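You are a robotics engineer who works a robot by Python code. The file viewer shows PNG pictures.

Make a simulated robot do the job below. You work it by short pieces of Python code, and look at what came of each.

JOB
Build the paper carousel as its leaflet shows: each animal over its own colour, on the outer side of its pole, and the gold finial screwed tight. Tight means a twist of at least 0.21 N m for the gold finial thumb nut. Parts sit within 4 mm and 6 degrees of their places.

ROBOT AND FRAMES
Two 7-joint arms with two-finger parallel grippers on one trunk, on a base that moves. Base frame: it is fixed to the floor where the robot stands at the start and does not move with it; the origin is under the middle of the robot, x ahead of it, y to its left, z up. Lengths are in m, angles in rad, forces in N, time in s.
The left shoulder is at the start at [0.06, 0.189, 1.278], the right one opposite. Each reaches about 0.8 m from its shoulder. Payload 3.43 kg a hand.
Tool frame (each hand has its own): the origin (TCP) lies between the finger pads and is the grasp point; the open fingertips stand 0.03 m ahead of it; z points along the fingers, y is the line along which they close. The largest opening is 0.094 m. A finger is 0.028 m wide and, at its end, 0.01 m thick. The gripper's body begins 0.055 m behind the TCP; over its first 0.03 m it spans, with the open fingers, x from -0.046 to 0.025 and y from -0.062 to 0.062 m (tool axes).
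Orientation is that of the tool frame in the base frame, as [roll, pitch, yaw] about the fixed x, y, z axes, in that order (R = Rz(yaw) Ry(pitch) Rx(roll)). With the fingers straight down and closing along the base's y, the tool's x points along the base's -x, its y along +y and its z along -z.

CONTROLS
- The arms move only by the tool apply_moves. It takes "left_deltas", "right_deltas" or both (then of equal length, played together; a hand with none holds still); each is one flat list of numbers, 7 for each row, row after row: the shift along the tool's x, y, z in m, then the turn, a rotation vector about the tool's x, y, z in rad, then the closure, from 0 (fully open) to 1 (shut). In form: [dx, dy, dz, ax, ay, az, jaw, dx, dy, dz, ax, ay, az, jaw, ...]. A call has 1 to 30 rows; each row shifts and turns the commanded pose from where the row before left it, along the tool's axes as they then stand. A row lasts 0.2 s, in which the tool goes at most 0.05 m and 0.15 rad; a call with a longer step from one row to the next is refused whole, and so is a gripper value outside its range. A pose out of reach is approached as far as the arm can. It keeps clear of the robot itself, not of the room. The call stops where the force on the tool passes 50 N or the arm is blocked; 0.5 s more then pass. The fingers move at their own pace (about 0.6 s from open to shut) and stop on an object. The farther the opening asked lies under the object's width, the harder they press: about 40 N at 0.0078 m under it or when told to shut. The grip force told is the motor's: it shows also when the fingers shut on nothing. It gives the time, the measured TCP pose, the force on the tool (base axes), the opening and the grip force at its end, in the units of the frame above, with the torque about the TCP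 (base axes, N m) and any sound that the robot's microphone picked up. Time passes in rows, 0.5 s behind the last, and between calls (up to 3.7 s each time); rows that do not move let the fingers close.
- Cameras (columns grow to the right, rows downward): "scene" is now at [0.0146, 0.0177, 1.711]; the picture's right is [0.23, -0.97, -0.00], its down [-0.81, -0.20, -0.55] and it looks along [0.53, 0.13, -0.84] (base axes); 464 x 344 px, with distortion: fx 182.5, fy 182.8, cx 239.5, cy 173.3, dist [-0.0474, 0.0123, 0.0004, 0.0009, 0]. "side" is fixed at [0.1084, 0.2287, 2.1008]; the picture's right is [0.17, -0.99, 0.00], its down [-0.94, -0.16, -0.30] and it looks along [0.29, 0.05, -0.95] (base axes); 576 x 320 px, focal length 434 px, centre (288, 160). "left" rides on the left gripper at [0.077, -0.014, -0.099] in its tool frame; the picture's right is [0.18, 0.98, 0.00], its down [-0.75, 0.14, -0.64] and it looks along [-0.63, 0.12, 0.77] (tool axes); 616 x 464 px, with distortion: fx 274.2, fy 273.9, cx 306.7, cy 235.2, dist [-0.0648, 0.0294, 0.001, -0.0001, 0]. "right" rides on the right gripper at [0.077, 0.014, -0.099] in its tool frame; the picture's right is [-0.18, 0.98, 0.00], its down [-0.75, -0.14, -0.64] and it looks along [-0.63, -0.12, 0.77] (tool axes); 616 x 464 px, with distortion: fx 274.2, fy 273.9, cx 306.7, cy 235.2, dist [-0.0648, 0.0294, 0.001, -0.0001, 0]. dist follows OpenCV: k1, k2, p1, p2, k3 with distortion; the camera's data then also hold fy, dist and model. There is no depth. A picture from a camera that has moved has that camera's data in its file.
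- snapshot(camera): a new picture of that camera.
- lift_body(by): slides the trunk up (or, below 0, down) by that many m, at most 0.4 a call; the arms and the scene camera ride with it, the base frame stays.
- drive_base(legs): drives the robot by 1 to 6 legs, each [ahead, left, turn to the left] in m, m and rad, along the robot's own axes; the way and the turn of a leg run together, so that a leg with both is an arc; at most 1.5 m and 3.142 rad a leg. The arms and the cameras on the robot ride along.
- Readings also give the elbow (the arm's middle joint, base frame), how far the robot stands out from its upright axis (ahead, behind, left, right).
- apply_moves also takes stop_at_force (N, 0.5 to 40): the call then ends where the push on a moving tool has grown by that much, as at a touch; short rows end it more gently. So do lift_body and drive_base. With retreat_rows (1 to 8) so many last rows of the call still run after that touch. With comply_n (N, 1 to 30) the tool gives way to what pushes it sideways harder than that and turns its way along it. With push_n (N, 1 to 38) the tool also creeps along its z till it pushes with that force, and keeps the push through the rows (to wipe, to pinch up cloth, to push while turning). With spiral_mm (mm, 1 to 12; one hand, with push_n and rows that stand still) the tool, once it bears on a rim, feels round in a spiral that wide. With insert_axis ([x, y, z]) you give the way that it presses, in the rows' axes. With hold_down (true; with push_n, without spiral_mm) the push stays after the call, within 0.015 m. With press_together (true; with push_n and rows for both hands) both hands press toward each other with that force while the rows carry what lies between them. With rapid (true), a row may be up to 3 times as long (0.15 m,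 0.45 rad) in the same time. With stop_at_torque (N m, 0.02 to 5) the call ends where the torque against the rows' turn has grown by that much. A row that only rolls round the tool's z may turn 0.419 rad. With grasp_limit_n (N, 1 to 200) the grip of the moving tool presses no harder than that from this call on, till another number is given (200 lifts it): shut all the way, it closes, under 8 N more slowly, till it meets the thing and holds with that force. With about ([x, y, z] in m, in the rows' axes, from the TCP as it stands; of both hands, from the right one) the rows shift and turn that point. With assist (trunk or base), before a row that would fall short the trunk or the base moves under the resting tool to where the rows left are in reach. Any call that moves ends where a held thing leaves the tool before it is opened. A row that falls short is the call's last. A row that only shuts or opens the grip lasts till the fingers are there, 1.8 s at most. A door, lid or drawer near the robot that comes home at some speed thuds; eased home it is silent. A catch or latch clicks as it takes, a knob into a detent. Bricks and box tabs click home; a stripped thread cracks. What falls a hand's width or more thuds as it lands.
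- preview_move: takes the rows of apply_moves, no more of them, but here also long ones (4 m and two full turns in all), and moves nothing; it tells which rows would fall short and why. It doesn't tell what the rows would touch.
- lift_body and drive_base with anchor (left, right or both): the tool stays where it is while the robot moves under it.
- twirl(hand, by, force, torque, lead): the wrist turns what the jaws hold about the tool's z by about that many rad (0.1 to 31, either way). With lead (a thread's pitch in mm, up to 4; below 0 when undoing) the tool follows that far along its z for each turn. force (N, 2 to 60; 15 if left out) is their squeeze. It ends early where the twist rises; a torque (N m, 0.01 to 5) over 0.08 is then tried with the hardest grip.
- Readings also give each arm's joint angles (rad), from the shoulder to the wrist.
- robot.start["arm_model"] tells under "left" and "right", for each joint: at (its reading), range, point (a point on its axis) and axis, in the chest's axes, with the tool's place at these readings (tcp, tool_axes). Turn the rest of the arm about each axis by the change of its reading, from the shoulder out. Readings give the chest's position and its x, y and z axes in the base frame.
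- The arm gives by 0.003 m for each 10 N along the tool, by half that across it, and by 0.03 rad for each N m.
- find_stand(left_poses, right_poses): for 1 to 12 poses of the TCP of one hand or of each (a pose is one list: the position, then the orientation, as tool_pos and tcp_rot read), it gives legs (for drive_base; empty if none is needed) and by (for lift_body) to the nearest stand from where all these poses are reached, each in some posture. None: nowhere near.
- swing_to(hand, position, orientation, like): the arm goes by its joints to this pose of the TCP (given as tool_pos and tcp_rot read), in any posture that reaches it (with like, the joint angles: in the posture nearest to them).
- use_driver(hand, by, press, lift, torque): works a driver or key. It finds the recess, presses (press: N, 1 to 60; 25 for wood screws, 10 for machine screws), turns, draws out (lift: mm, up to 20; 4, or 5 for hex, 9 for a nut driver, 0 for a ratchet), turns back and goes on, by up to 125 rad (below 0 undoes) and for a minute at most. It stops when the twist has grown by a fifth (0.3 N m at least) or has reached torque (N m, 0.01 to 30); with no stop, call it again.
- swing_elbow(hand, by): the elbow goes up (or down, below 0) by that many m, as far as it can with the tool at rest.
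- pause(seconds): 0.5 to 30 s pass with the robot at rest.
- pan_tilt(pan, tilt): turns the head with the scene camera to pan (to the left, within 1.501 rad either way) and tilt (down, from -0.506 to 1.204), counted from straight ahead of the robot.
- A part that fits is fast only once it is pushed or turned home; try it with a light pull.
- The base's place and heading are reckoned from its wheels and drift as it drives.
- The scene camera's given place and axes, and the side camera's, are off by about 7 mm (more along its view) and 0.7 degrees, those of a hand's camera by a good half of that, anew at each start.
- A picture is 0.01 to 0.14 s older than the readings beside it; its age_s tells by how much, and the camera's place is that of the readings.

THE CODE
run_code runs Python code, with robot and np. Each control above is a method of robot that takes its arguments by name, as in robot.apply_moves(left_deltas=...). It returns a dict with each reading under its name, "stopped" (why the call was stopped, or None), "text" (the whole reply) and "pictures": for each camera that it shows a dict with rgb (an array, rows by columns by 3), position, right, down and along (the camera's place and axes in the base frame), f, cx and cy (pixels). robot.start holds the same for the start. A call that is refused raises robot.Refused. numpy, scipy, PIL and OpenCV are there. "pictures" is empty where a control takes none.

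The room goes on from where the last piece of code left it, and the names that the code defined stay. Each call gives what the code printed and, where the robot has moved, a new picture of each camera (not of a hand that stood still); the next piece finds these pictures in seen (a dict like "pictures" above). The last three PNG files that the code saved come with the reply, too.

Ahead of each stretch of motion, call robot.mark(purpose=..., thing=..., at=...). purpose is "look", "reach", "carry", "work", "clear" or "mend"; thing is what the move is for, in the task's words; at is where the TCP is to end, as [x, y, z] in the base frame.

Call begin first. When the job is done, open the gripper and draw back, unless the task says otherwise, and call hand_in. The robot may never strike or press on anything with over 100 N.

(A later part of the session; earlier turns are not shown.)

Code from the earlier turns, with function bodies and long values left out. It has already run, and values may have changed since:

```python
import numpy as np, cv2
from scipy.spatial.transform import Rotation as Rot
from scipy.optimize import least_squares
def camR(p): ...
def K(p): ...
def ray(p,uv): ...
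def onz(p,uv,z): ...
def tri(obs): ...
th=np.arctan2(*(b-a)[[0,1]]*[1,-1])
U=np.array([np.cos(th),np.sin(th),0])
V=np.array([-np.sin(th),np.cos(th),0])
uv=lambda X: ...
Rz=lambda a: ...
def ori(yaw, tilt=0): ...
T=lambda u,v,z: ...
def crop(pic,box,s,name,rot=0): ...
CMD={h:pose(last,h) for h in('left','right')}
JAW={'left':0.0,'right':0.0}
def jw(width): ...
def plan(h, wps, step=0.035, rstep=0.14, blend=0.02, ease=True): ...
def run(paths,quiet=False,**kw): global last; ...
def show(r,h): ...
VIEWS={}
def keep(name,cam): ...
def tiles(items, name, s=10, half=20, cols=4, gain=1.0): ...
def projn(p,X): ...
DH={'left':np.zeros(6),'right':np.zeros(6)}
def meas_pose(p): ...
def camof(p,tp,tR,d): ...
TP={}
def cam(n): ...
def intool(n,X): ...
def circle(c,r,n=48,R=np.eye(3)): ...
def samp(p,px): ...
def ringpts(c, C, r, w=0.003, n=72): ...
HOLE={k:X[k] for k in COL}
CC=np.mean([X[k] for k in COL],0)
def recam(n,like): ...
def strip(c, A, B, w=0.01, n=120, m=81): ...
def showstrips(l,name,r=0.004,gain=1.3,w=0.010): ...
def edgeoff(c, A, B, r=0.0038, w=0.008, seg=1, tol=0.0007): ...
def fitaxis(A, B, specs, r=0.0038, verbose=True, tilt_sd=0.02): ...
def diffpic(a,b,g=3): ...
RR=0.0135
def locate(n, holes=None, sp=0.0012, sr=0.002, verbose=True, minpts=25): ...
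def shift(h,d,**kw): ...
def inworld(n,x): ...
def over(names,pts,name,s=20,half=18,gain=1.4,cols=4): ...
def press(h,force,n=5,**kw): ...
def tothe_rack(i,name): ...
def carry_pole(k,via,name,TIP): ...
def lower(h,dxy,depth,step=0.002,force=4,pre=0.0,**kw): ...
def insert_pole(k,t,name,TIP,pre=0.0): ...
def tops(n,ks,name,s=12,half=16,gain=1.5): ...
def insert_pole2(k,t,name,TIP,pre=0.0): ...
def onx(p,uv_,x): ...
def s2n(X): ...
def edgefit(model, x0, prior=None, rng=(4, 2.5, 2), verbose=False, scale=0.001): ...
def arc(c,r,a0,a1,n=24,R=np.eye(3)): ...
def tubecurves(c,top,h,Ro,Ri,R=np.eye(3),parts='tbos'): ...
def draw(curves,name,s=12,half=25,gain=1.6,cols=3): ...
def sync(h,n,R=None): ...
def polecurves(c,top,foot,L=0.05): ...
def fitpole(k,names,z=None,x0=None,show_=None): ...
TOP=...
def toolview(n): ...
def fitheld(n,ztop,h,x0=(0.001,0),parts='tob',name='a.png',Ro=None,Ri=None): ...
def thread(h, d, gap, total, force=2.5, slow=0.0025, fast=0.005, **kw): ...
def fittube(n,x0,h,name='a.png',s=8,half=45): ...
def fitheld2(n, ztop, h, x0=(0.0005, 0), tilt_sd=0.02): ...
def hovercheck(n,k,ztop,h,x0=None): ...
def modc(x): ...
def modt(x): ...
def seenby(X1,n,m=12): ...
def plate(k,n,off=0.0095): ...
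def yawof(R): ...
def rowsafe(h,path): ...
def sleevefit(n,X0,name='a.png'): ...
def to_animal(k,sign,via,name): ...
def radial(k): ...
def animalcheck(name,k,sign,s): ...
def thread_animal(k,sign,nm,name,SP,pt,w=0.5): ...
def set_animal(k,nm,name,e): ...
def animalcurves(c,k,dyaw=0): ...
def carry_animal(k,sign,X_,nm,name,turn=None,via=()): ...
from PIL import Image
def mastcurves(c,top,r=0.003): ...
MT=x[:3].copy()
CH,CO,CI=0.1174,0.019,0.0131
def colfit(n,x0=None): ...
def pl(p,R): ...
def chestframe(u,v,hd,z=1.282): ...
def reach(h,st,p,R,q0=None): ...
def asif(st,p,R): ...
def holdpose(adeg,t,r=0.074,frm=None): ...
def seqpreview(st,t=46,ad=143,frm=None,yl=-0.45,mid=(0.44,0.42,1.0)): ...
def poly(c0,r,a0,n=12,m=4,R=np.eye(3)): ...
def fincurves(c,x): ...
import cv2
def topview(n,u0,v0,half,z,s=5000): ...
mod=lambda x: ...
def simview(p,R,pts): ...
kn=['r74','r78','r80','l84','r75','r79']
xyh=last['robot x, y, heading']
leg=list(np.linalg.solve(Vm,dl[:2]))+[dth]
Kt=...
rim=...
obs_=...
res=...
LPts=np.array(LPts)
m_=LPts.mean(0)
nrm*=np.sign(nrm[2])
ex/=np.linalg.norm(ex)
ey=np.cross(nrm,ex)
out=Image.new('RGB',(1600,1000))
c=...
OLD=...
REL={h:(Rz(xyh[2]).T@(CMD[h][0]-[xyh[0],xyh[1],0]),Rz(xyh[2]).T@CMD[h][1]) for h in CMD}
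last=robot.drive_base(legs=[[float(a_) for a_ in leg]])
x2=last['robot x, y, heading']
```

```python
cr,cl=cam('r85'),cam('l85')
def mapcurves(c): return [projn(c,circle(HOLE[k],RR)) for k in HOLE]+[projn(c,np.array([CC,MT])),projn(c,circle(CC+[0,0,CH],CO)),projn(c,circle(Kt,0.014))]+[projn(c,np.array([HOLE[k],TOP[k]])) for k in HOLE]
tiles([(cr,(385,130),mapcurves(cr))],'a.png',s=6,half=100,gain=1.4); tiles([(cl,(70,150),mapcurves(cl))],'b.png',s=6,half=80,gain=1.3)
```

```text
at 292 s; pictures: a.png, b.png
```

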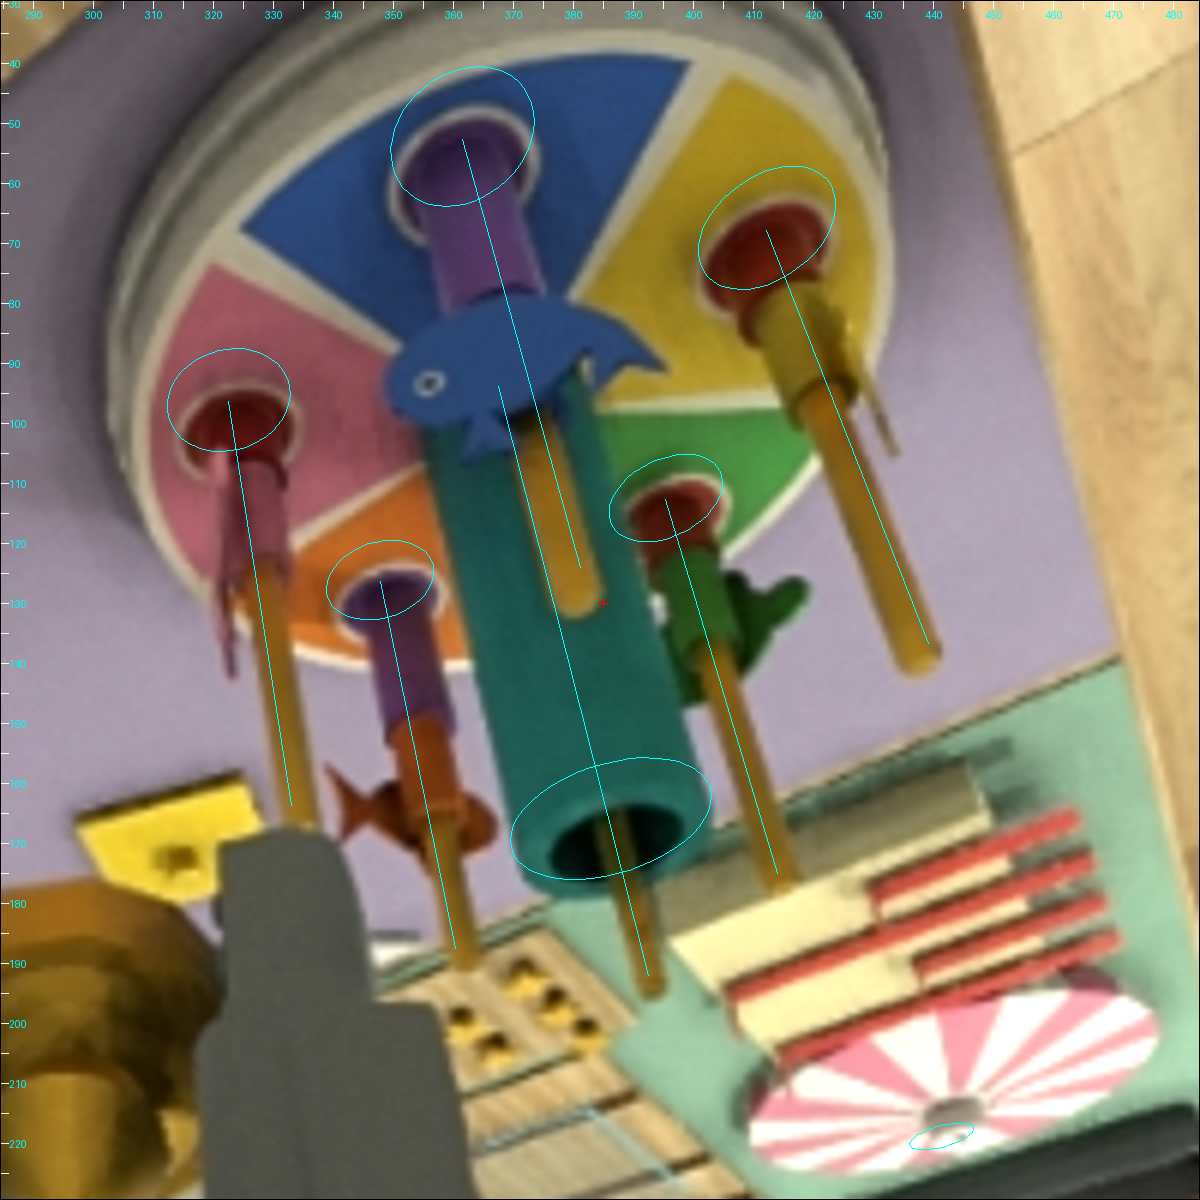

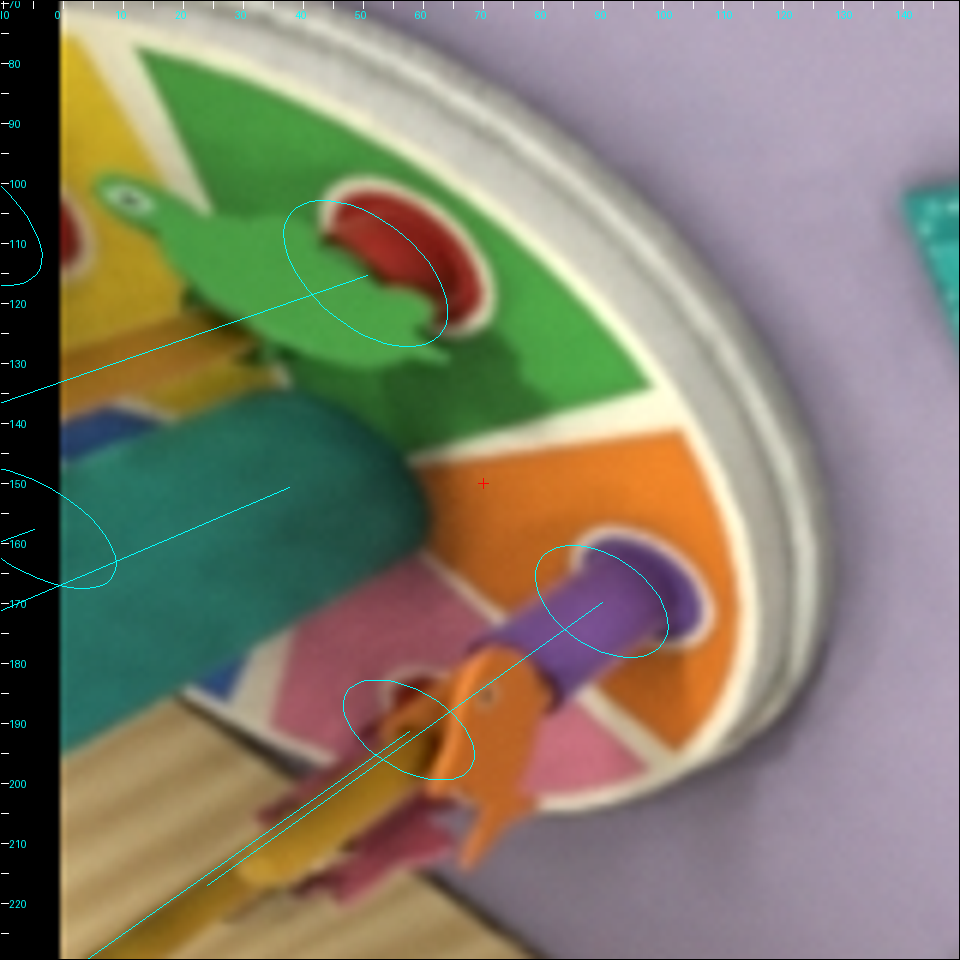

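```python
def mapT(x,X): return (np.array(X)-OLD['CC'])@Rz(x[3]).T+OLD['CC']+x[:3]
mp={n:meas_pose(VIEWS[n]) for n in('r85','l85')}
def camx(n,e): return camof(VIEWS[n],mp[n][0]+e[:3],Rot.from_rotvec(e[3:]).as_matrix()@mp[n][1],DH[VIEWS[n]['cam']])
x=np.r_[0.009*V,0,np.zeros(12)]
for it,w in enumerate((0.005,0.003,0.0025)):
    O=[]
    for j,n in enumerate(('r85','l85')):
        c=camx(n,x[4+6*j:10+6*j])
        for k in (HOLE if j==0 else ('green','orange')):
            pts=ringpts(c,mapT(x,OLD['HOLE'][k]),RR,w)
            if len(pts)>5: O+=[(j,k,ray(c,q)[1]@camR(c)) for q in projn(c,pts)]
    J=np.array([o[0] for o in O]); H_=np.array([OLD['HOLE'][o[1]] for o in O]); D_=np.array([o[2] for o in O])
    def f(x):
        r=[]
        for j,n in enumerate(('r85','l85')):
            c=camx(n,x[4+6*j:10+6*j]); m=J==j; v=D_[m]@camR(c).T; Hn=mapT(x,H_[m]); Xp=c['position']+v*((Hn[0,2]-c['position'][2])/v[:,2])[:,None]
            a=(np.linalg.norm(Xp-Hn,axis=1)-RR)/0.0003; r+=[np.sign(a)*np.sqrt(np.log1p(a*a)),x[4+6*j:7+6*j]/0.0012,x[7+6*j:10+6*j]/0.003]
            if j==0: r+=[(projn(c,mapT(x,[OLD['MT'],OLD['Kt']]))-[(393.1,194.6),(444.3,219.3)]).ravel()/0.4]
        return np.concatenate(r)
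    s=least_squares(f,x,x_scale=0.001); x=s.x
    print(np.round(x*1e3,1),len(O),(J==1).sum())
XM=x.copy()
for j,n in enumerate(('r85','l85')): e=x[4+6*j:10+6*j]; TP[n]=(mp[n][0]+e[:3],Rot.from_rotvec(e[3:]).as_matrix()@mp[n][1])
for k in HOLE: HOLE[k]=mapT(x,OLD['HOLE'][k]); TOP[k]=mapT(x,OLD['TOP'][k])
CC,MT,Kt=mapT(x,OLD['CC']),mapT(x,OLD['MT']),mapT(x,OLD['Kt']); HZ=CC[2]; PTZ=HZ+0.1085; print(uv(CC),uv(MT),uv(Kt))
cr,cl=cam('r85'),cam('l85')
tiles([(cr,(385,130),mapcurves(cr))],'a.png',s=6,half=100,gain=1.4); tiles([(cl,(70,150),mapcurves(cl))],'b.png',s=6,half=80,gain=1.3)
```

```text
[ 1.1  9.4  0.6 14.5  0.1  1.2  0.4 -0.6  3.8 -3.7 -0.1 -1.2 -0.4 -0.5  4.   3.5] 171 93
[ 1.2  9.3  0.3 14.1  0.1  1.   0.2 -0.9  3.8 -4.2 -0.1 -1.  -0.2 -0.3  3.9  3.9] 179 94
[ 1.2  9.2  0.2 13.9  0.1  1.   0.2 -1.   3.8 -4.4 -0.1 -1.  -0.2 -0.1  3.9  4.2] 183 95
[0.5044 0.2913 0.8279] [0.5043 0.2914 0.9795] [0.5148 0.7964 0.8385]
at 292 s; pictures: a.png, b.png
```

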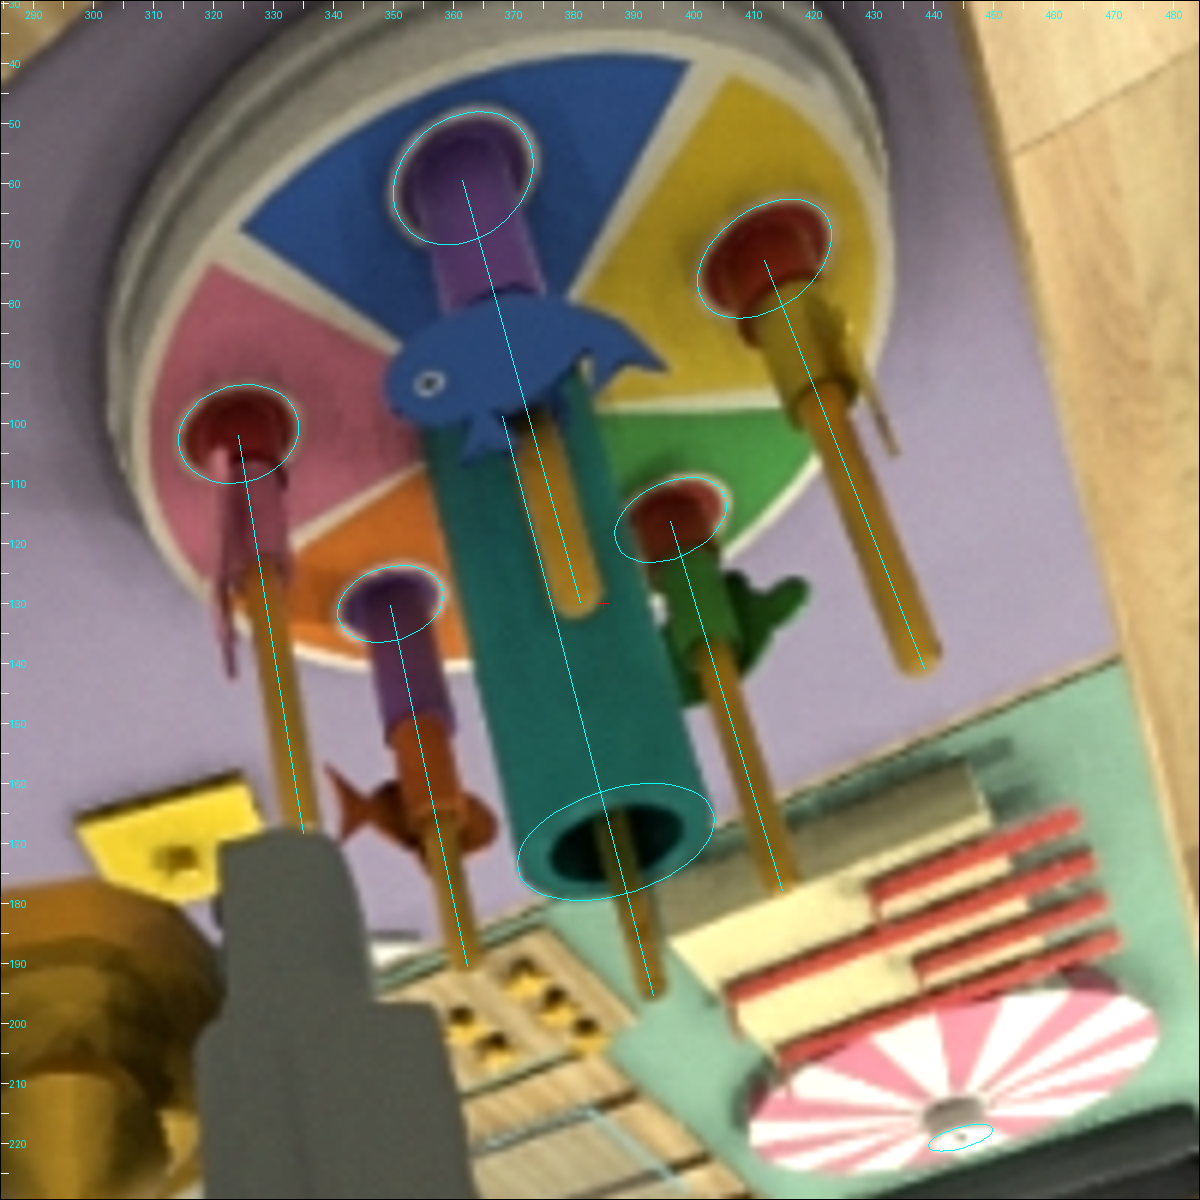

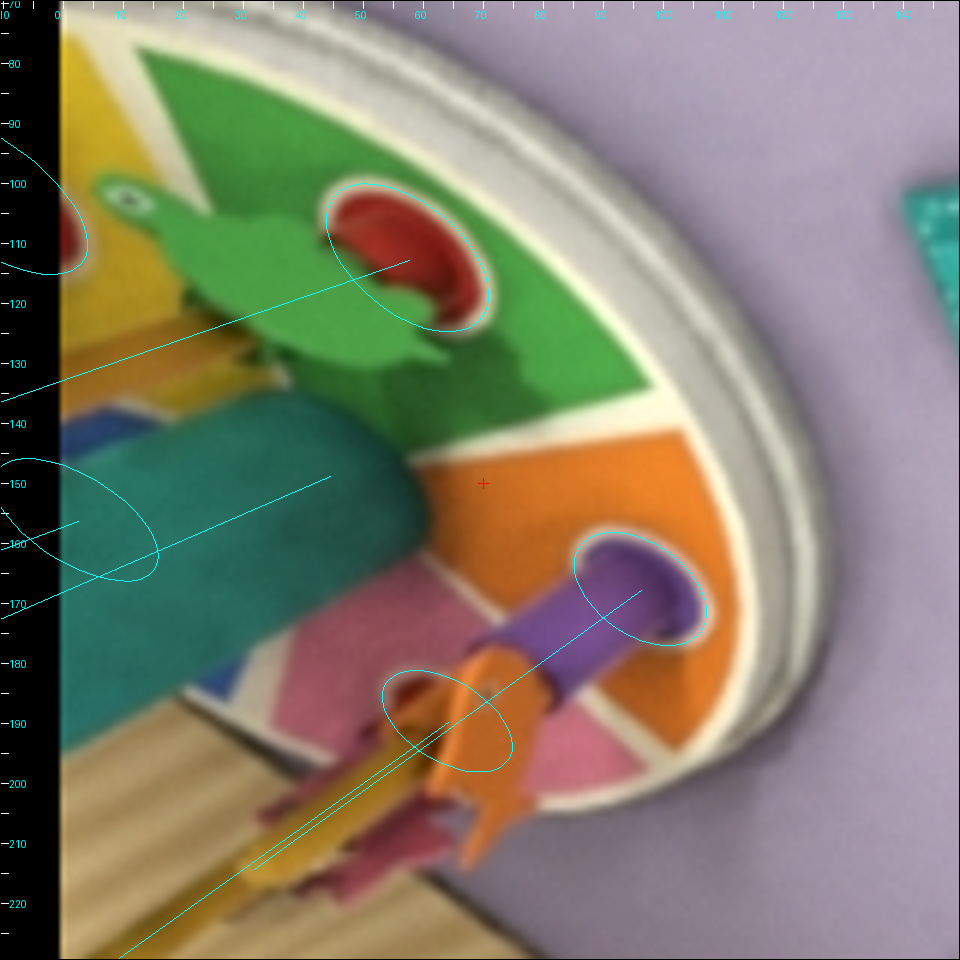

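```python
CMD['left']=meas_pose(VIEWS['l85']); CMD['right']=meas_pose(VIEWS['r85'])
RK=ori(th+np.radians(-25)); gK=Kt+[0,0,0.017]
path=plan('left',[(T(0.535,0.765,0.97),ori(th-0.48),jw(0.042)),(gK+[0,0,0.055],RK),(gK+[0,0,0.028],RK)],0.035)
if rowsafe('left',path+[(gK,RK,0.5),(gK+[0,0,0.15],RK,0.5),(MT+[0,0,0.07],RK,0.5),(MT+[0,0,0.0],RK,0.5)]):
    robot.mark(purpose='reach',thing='canopy',at=gK.tolist())
    run({'left':path}); keep('l86','left'); c=cam('l86')
    def hubcurves(c,top,x,R=np.eye(3),parts='tbo'): return tubecurves(c,top,x[0],x[1],x[2],R,parts)
    mod=lambda x:hubcurves(c,np.r_[x[:2],Kt[2]],x[2:])
    x=edgefit(mod,np.r_[Kt[:2],0.015,0.014,0.0035],rng=(6,4,2.5,2)); print(uv(np.r_[x[:2],Kt[2]]),x[2:]); K86=np.r_[x[:2],Kt[2]]; HK=x[2:]; print(intool('l86',K86))
    tiles([(c,projn(c,K86[None])[0],[projn(c,X1) for _,X1 in mod(x)]),(c,projn(c,K86[None])[0])],'a.png',s=8,half=48,gain=1.0)
```

```text
left uvz [0.5151 0.7981 0.8811] err [ 0.   1.8 -2.4] fkerr [-1.2  2.2 -0.1] rerr [-0.004  0.001  0.001] F [-1.2, 0.2, -0.1] T [-0.01, -0.02, 0.0] w 0.0421 g 0.0 chest [0.0313, 0.411, 1.2839]
["left joints allow a turn about the tool's z of: [1.92, -4.014]"]
[0.5135 0.7972 0.8385] [0.0168 0.0128 0.0035]
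[ 0.0004 -0.0014  0.0427]
at 295 s; pictures: scene, left, side, a.png
```

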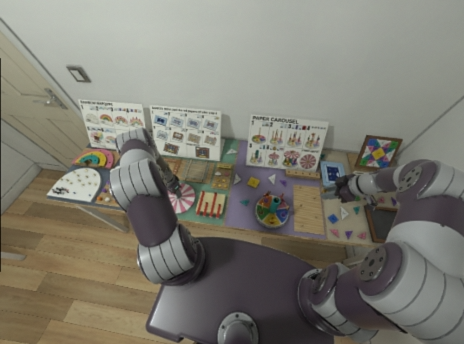

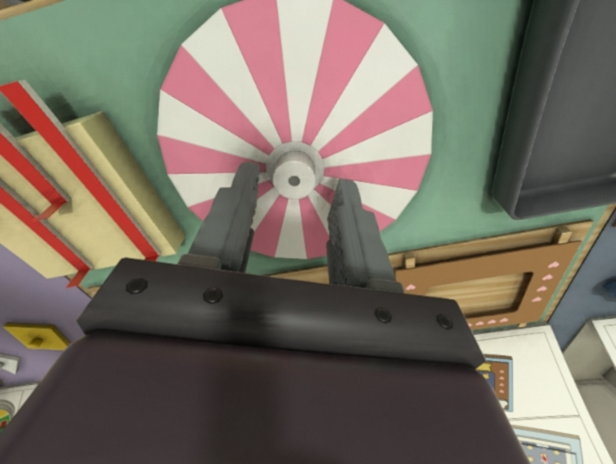

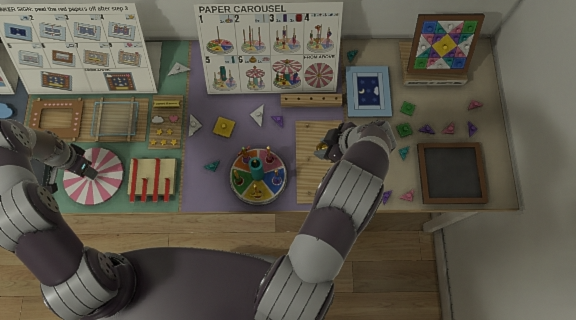

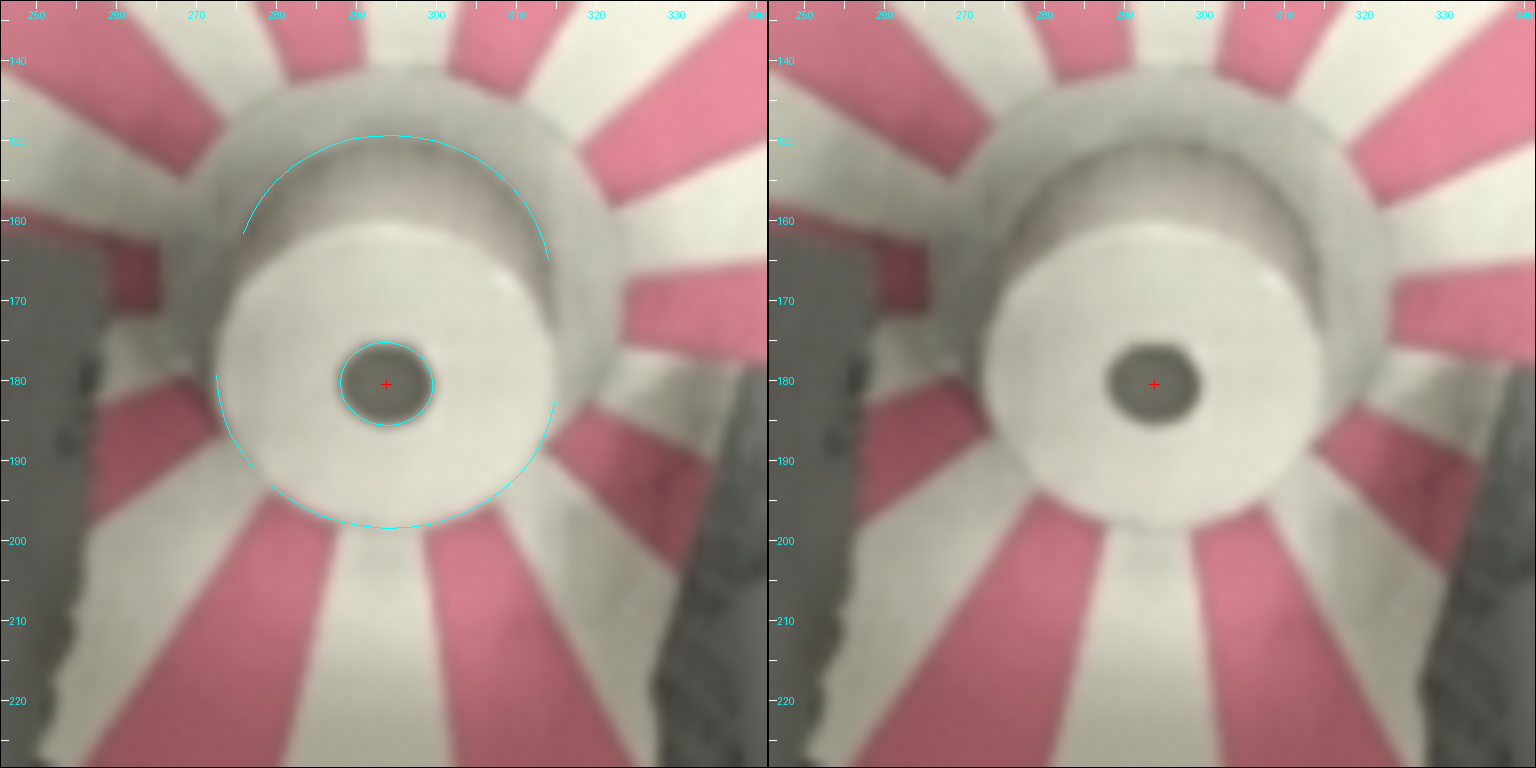

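```python
sync('left','l86'); p,R=CMD['left']; d_=(K86-p)*0.85
run({'left':[(np.r_[p[:2]+d_[:2],z],R,JAW['left']) for z in np.linspace(p[2],Kt[2]+0.0168,7)[1:]]},stop_at_force=4)
keep('l87','left'); c=cam('l87')
mod=lambda x:hubcurves(c,np.r_[x[:2],Kt[2]],HK)
x=edgefit(mod,K86[:2],rng=(5,3,2)); K87=np.r_[x,Kt[2]]; print(uv(K87),intool('l87',K87))
tiles([(c,projn(c,K87[None])[0],[projn(c,X1) for _,X1 in mod(x)])],'a.png',s=8,half=60,gain=1.0)
```

```text
left uvz [0.5129 0.796  0.8553] err [-0.5 -1.5  0. ] fkerr [-0.  -0.5  2.4] rerr [-0.003  0.001 -0.001] F [-0.5, -0.2, -0.1] T [-0.04, 0.01, -0.02] w 0.0421 g 0.1 chest [0.0312, 0.4111, 1.2839]
["left joints allow a turn about the tool's z of: [1.92, -4.014]"]
[0.5132 0.7977 0.8385] [0.0006 0.0012 0.0172]
at 296 s; pictures: scene, left, side, a.png
```

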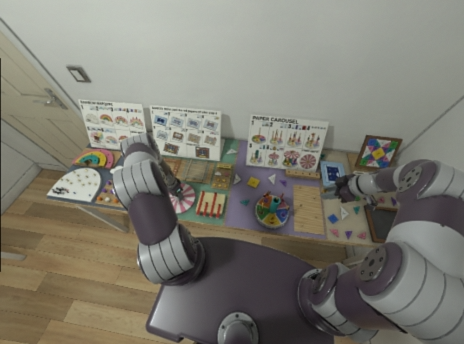

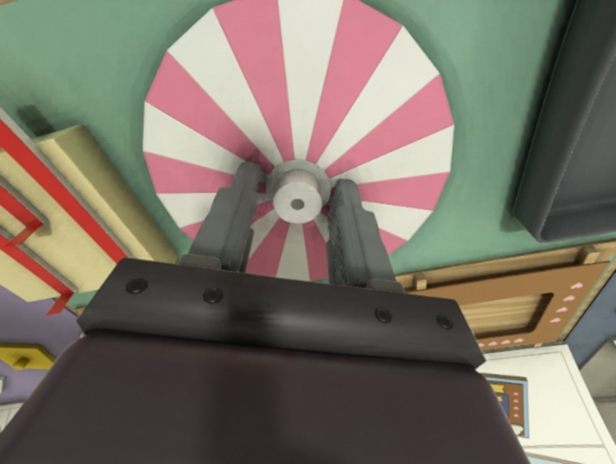

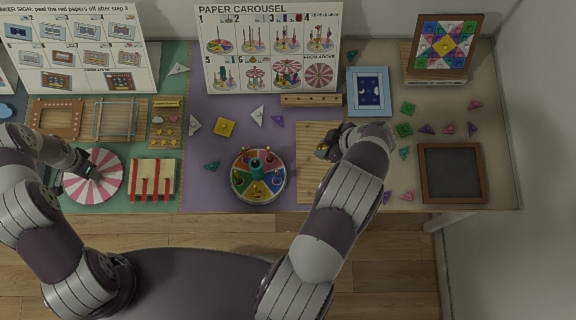

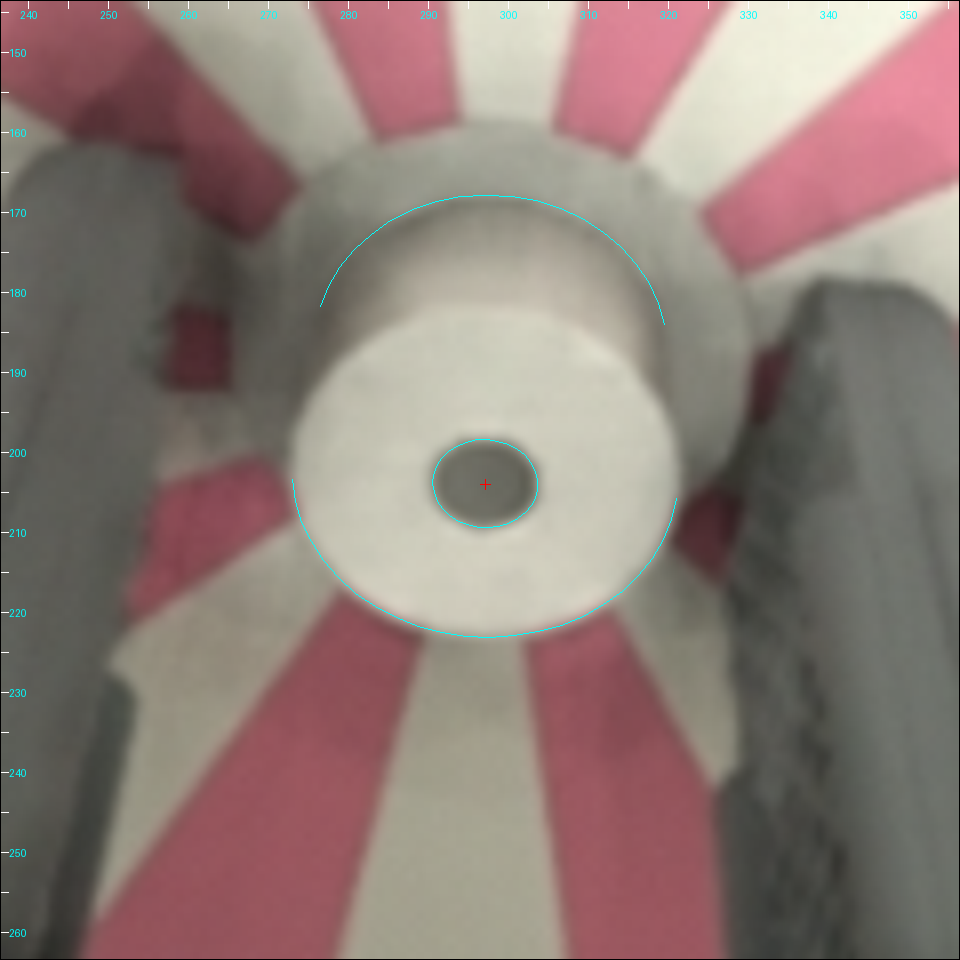

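```python
sync('left','l87'); p,R=CMD['left']; q=p+R@[0.0003,0.0008,0.001]
run({'left':[(q,R,JAW['left']),(q,R,1.0)]},grasp_limit_n=24,quiet=True); print('width',last['left_gripper_width'],last['left_finger_force'],last['left_contact_force'])
keep('l88','left')
g=np.r_[MT[:2],1.046]
path=plan('left',[(q+[0,0,0.06],R),(T(0.513,0.755,0.985),),(T(0.51,0.62,1.04),),(T(0.506,0.43,1.052),),(g+[0,0,0.003]+0.03*V,),(g,)],0.032)
if last['left_gripper_width']>0.02 and rowsafe('left',path):
    robot.mark(purpose='carry',thing='canopy',at=np.r_[MT[:2],0.984].tolist())
    run({'left':path}); keep('l89','left'); keep('r89','right')
    crop(VIEWS['r89'],(290,20,500,300),5,'a.png')
```

```text
width 0.0234 21.1 [-0.5, -0.5, -0.2]
left uvz [0.5042 0.292  1.0467] err [-0.2  0.5  0.7] fkerr [-1.8 -1.2  1. ] rerr [-0.002  0.006 -0.002] F [0.4, 0.0, -0.5] T [0.0, 0.0, -0.02] w 0.0233 g 21.6 chest [0.0308, 0.4087, 1.282]
["left joints allow a turn about the tool's z of: [3.142, -2.618]"]
at 303 s; pictures: scene, left, side, a.png
```

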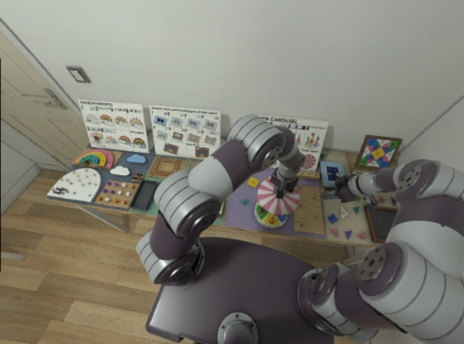

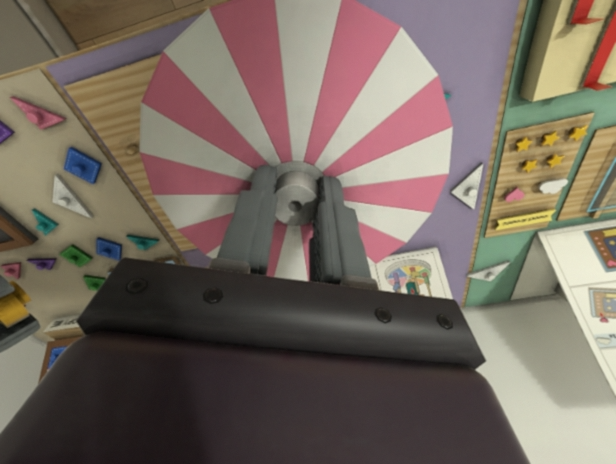

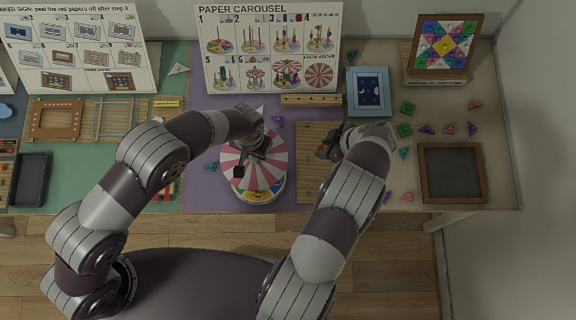

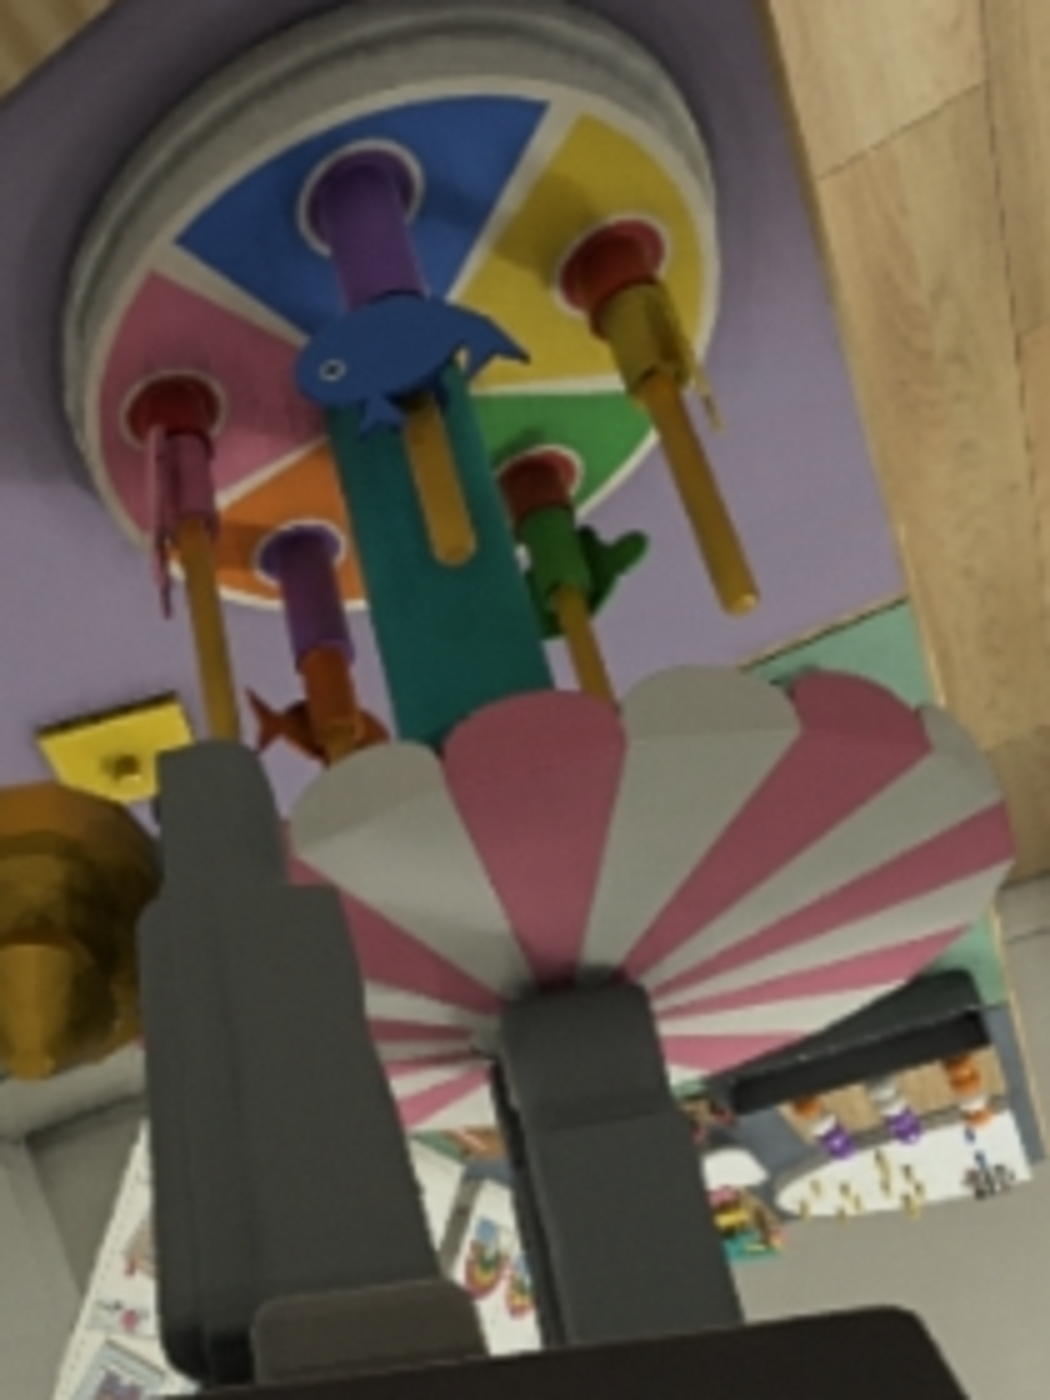

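```python
def cancurves(c,top,R,m,ks=range(20),rimks=(),t0=0.15,t1=0.92):
    # m: rim radius, rim depth, flange radius, flange depth ; R turns the canopy (phase included)
    a=np.arange(21)*np.pi/10; e=np.c_[np.cos(a),np.sin(a),0*a]
    A=top+(m[2]*e-[0,0,m[3]])@R.T; Bq=top+(m[0]*e-[0,0,m[1]])@R.T
    out=[(c,A[k]+np.linspace(t0,t1,10)[:,None]*(Bq[k]-A[k])) for k in ks]
    out+=[(c,Bq[k]+np.linspace(0.15,0.85,5)[:,None]*(Bq[k+1]-Bq[k])) for k in rimks]
    return out
def visible(c,cv,mask):
    out=[]
    for c_,X1 in cv:
        q=projn(c_,X1); ok=(q[:,0]>4)&(q[:,0]<611)&(q[:,1]>4)&(q[:,1]<459); ok[ok]&=~mask[q[ok,1].astype(int),q[ok,0].astype(int)]; out.append(ok if ok.sum()>=3 else ok&False)
    return out
def pick(cv,oks): return [(c_,X1[o]) for (c_,X1),o in zip(cv,oks) if o.any()]
def polymask(polys,d=4):
    m=np.zeros((464,616),np.uint8)
    for p_ in polys: cv2.fillPoly(m,[np.array(p_,np.int32)],1)
    return cv2.dilate(m,np.ones((2*d+1,2*d+1),np.uint8))>0
BODYL=[(120,258),(456,298),(486,365),(560,464),(0,464),(80,322)]
M86=polymask([BODYL,[(238,160),(260,162),(250,275),(185,262),(218,188)],[(332,178),(357,178),(377,212),(402,292),(326,285)],[(270,150),(322,150),(322,225),(270,225)]])
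M89=polymask([BODYL,[(253,163),(278,163),(267,278),(210,268),(238,190)],[(316,175),(340,176),(358,210),(380,292),(310,285)],[(270,165),(322,165),(322,228),(270,228)]])
ph0=th+np.radians(7.7)+XM[3]
cA,cB=cam('l86'),cam('l87')
def full(x):
    out=[]
    for c,tp_ in((cA,np.r_[x[0:2],Kt[2]]),(cB,np.r_[x[2:4],Kt[2]])):
        out+=cancurves(c,tp_,Rz(ph0+10*x[4]),x[5:9],rimks=range(20))
    return out
x0=np.r_[K86[:2],K87[:2],0,0.0907,0.0238,0.019,0.0168]
oks=visible(None,full(x0),M86)
def modK(x): return pick(full(x),oks)+hubcurves(cA,np.r_[x[0:2],Kt[2]],HK,parts='to')+hubcurves(cB,np.r_[x[2:4],Kt[2]],HK,parts='to')
x=edgefit(modK,x0,rng=(4,2.5,2),prior=lambda x:[(x[7]-0.019)/0.0001]); print(x-x0,x[4:]); KM=x[5:9]; ph=ph0+10*x[4]
draw(modK(x),'a.png',s=2,half=180,gain=1,cols=2)
```

```text
[ 0.      0.0001  0.      0.      0.0002  0.0001  0.0008 -0.     -0.0017] [0.0002 0.0908 0.0246 0.019  0.0151]
at 303 s; pictures: a.png
```

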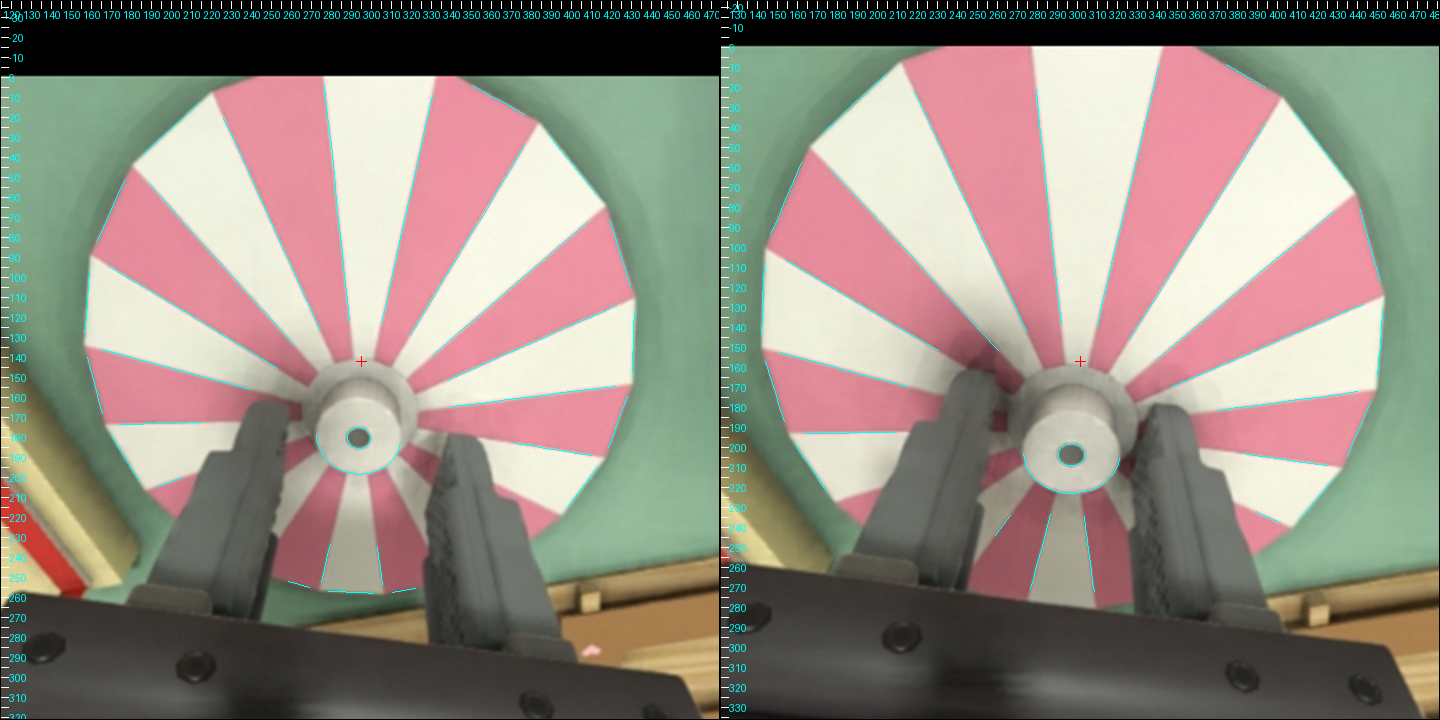

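```python
RKT0=meas_pose(VIEWS['l87'])[1].T@Rz(ph)     # canopy axes in the left tool
def heldfit(n,x0=None):
    t=toolview(n); x0=np.r_[0.0003,0,0.0165,0,0,0] if x0 is None else x0
    ps=lambda x:(x[:3],Rot.from_rotvec(10*x[3:]).as_matrix()@RKT0)
    fl=lambda x:cancurves(t,*ps(x),KM,rimks=range(20))
    oks=visible(None,fl(x0),M89); mod=lambda x:pick(fl(x),oks)
    x=edgefit(mod,x0,rng=(4,2.5,2)); return x,*ps(x),mod(x)
xk,kt,kR,cvl=heldfit('l89'); print('held',kt*1e3,xk[3:]*1e4)
MR=polymask([[(321,168),(344,168),(380,290),(470,282),(520,365),(520,464),(250,464),(250,176),(321,176)],[(389,220),(418,215),(440,285),(397,290)]],3)
def sidefit(nl,nr,kt,kR,mask,name='a.png'):
    TP[nr]=TP['r85']; m85=TP['r85']
    c0=cam('r85'); 
    # right pose: rings, starting from the registered pose
    p=VIEWS[nr]; e=np.zeros(6); tpf=lambda e:(m85[0]+e[:3],Rot.from_rotvec(e[3:]).as_matrix()@m85[1])
    for w in (0.005,0.003,0.0025):
        c=cam(nr); O=[]
        for k in HOLE:
            pts=ringpts(c,HOLE[k],RR,w)
            if len(pts)>10: O+=[(HOLE[k],ray(c,q)[1]@camR(c)) for q in projn(c,pts)]
        Hc=np.array([o[0] for o in O]); D_=np.array([o[1] for o in O])
        def f(e):
            c=camof(p,*tpf(e),DH['right']); v=D_@camR(c).T; Xp=c['position']+v*((HZ-c['position'][2])/v[:,2])[:,None]
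            a=(np.linalg.norm(Xp-Hc,axis=1)-RR)/0.0003; return np.r_[np.sign(a)*np.sqrt(np.log1p(a*a)),e[:3]/0.001,e[3:]/0.0015]
        e=least_squares(f,e,x_scale=0.001).x; TP[nr]=tpf(e)
    print('right corr',np.round(e*1e3,1),len(O)); c=cam(nr)
    pl_,Rl=meas_pose(VIEWS[nl]); top0=pl_+Rl@kt; R0_=Rl@kR
    ps=lambda x:(top0+x[:3],Rot.from_rotvec(10*x[3:]).as_matrix()@R0_)
    d=R0_.T@(c['position']-top0); a0=np.arctan2(d[1],d[0]); far=[k for k in range(20) if np.cos((k+.5)*np.pi/10-a0)<0.1]
    fl=lambda x:cancurves(c,*ps(x),KM,rimks=far)
    oks=visible(None,fl(np.zeros(6)),mask); mod=lambda x:pick(fl(x),oks)
    x=edgefit(mod,np.zeros(6),rng=(3,2,1.5),prior=lambda x:np.r_[x[:2]/0.003,x[2]/0.001,x[3:]/0.0005])
    top,Rw=ps(x); print('canopy corr',uv(x[:3])*1e3,x[3:]*1e4); draw(mod(x),name,s=7,half=85,gain=1.4)
    return top,Rw,top0
top,Rw,top0=sidefit('l89','r89',kt,kR,MR)
print('hub top - mast (reading)',uv(top0-MT)*1e3,'(right camera)',uv(top-MT)*1e3,'axis',uv(Rw[:,2]))
```

```text
held [ 0.1202  0.0221 15.6813] [-1.0166 -0.3926  2.2998]
right corr [-0.1 -0.  -0.6  1.2  0.5  0.2] 131
canopy corr [0.2954 0.1011 0.112 ] [-0.0624 -0.8844 -0.9159]
hub top - mast (reading) [-0.8818 -0.3762 51.3514] (right camera) [-0.5864 -0.2751 51.4634] axis [ 0.0017 -0.001   1.    ]
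at 303 s; pictures: a.png
```

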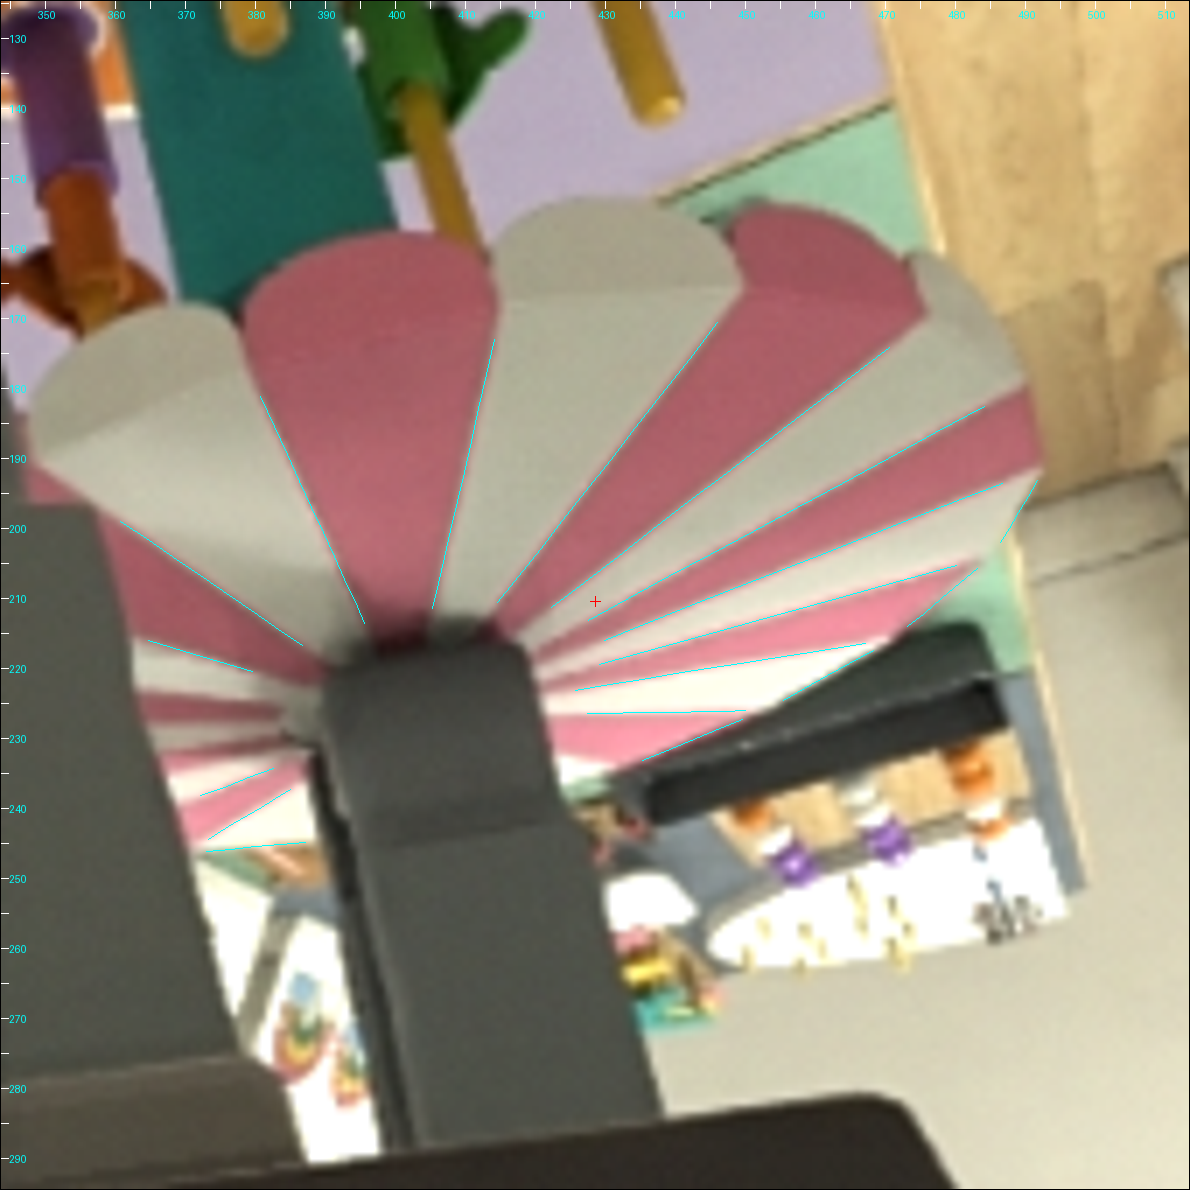

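```python
sync('left','l89'); p,R=CMD['left']; p1=p+(MT-top)*[0.85,0.85,0]
zs=list(np.arange(0.004,0.0121,0.004))+list(np.arange(0.014,0.0321,0.002))+list(np.arange(0.036,0.0601,0.004))+[0.062,0.064,0.066]
run({'left':[(p1-[0,0,z],R,JAW['left']) for z in zs]},stop_at_force=3.5)
keep('l90','left'); keep('r90','right')
xk,kt,kR,cvl=heldfit('l90',xk); print('held',kt*1e3,xk[3:]*1e4)
pl_,Rl=meas_pose(VIEWS['l90']); print('hub top - mast top',uv(pl_+Rl@kt-MT)*1e3)
crop(VIEWS['r90'],(290,20,500,300),5,'a.png'); crop(VIEWS['l90'],(245,150,345,250),10,'b.png')
```

```text
left uvz [0.506  0.2918 0.9812] err [1.8 0.9 0.7] fkerr [-0.1  1.   0.6] rerr [-0.002  0.006 -0.002] F [-1.6, 0.1, -0.1] T [-0.03, 0.01, -0.02] w 0.0233 g 20.9 chest [0.0306, 0.4086, 1.282]
["left joints allow a turn about the tool's z of: [3.142, -2.618]"]
held [ 0.1326  0.0137 15.6836] [-0.8999 -0.1961  3.2343]
hub top - mast top [  1.2728   0.6872 -14.3547]
at 308 s; pictures: scene, left, side, a.png, b.png
```

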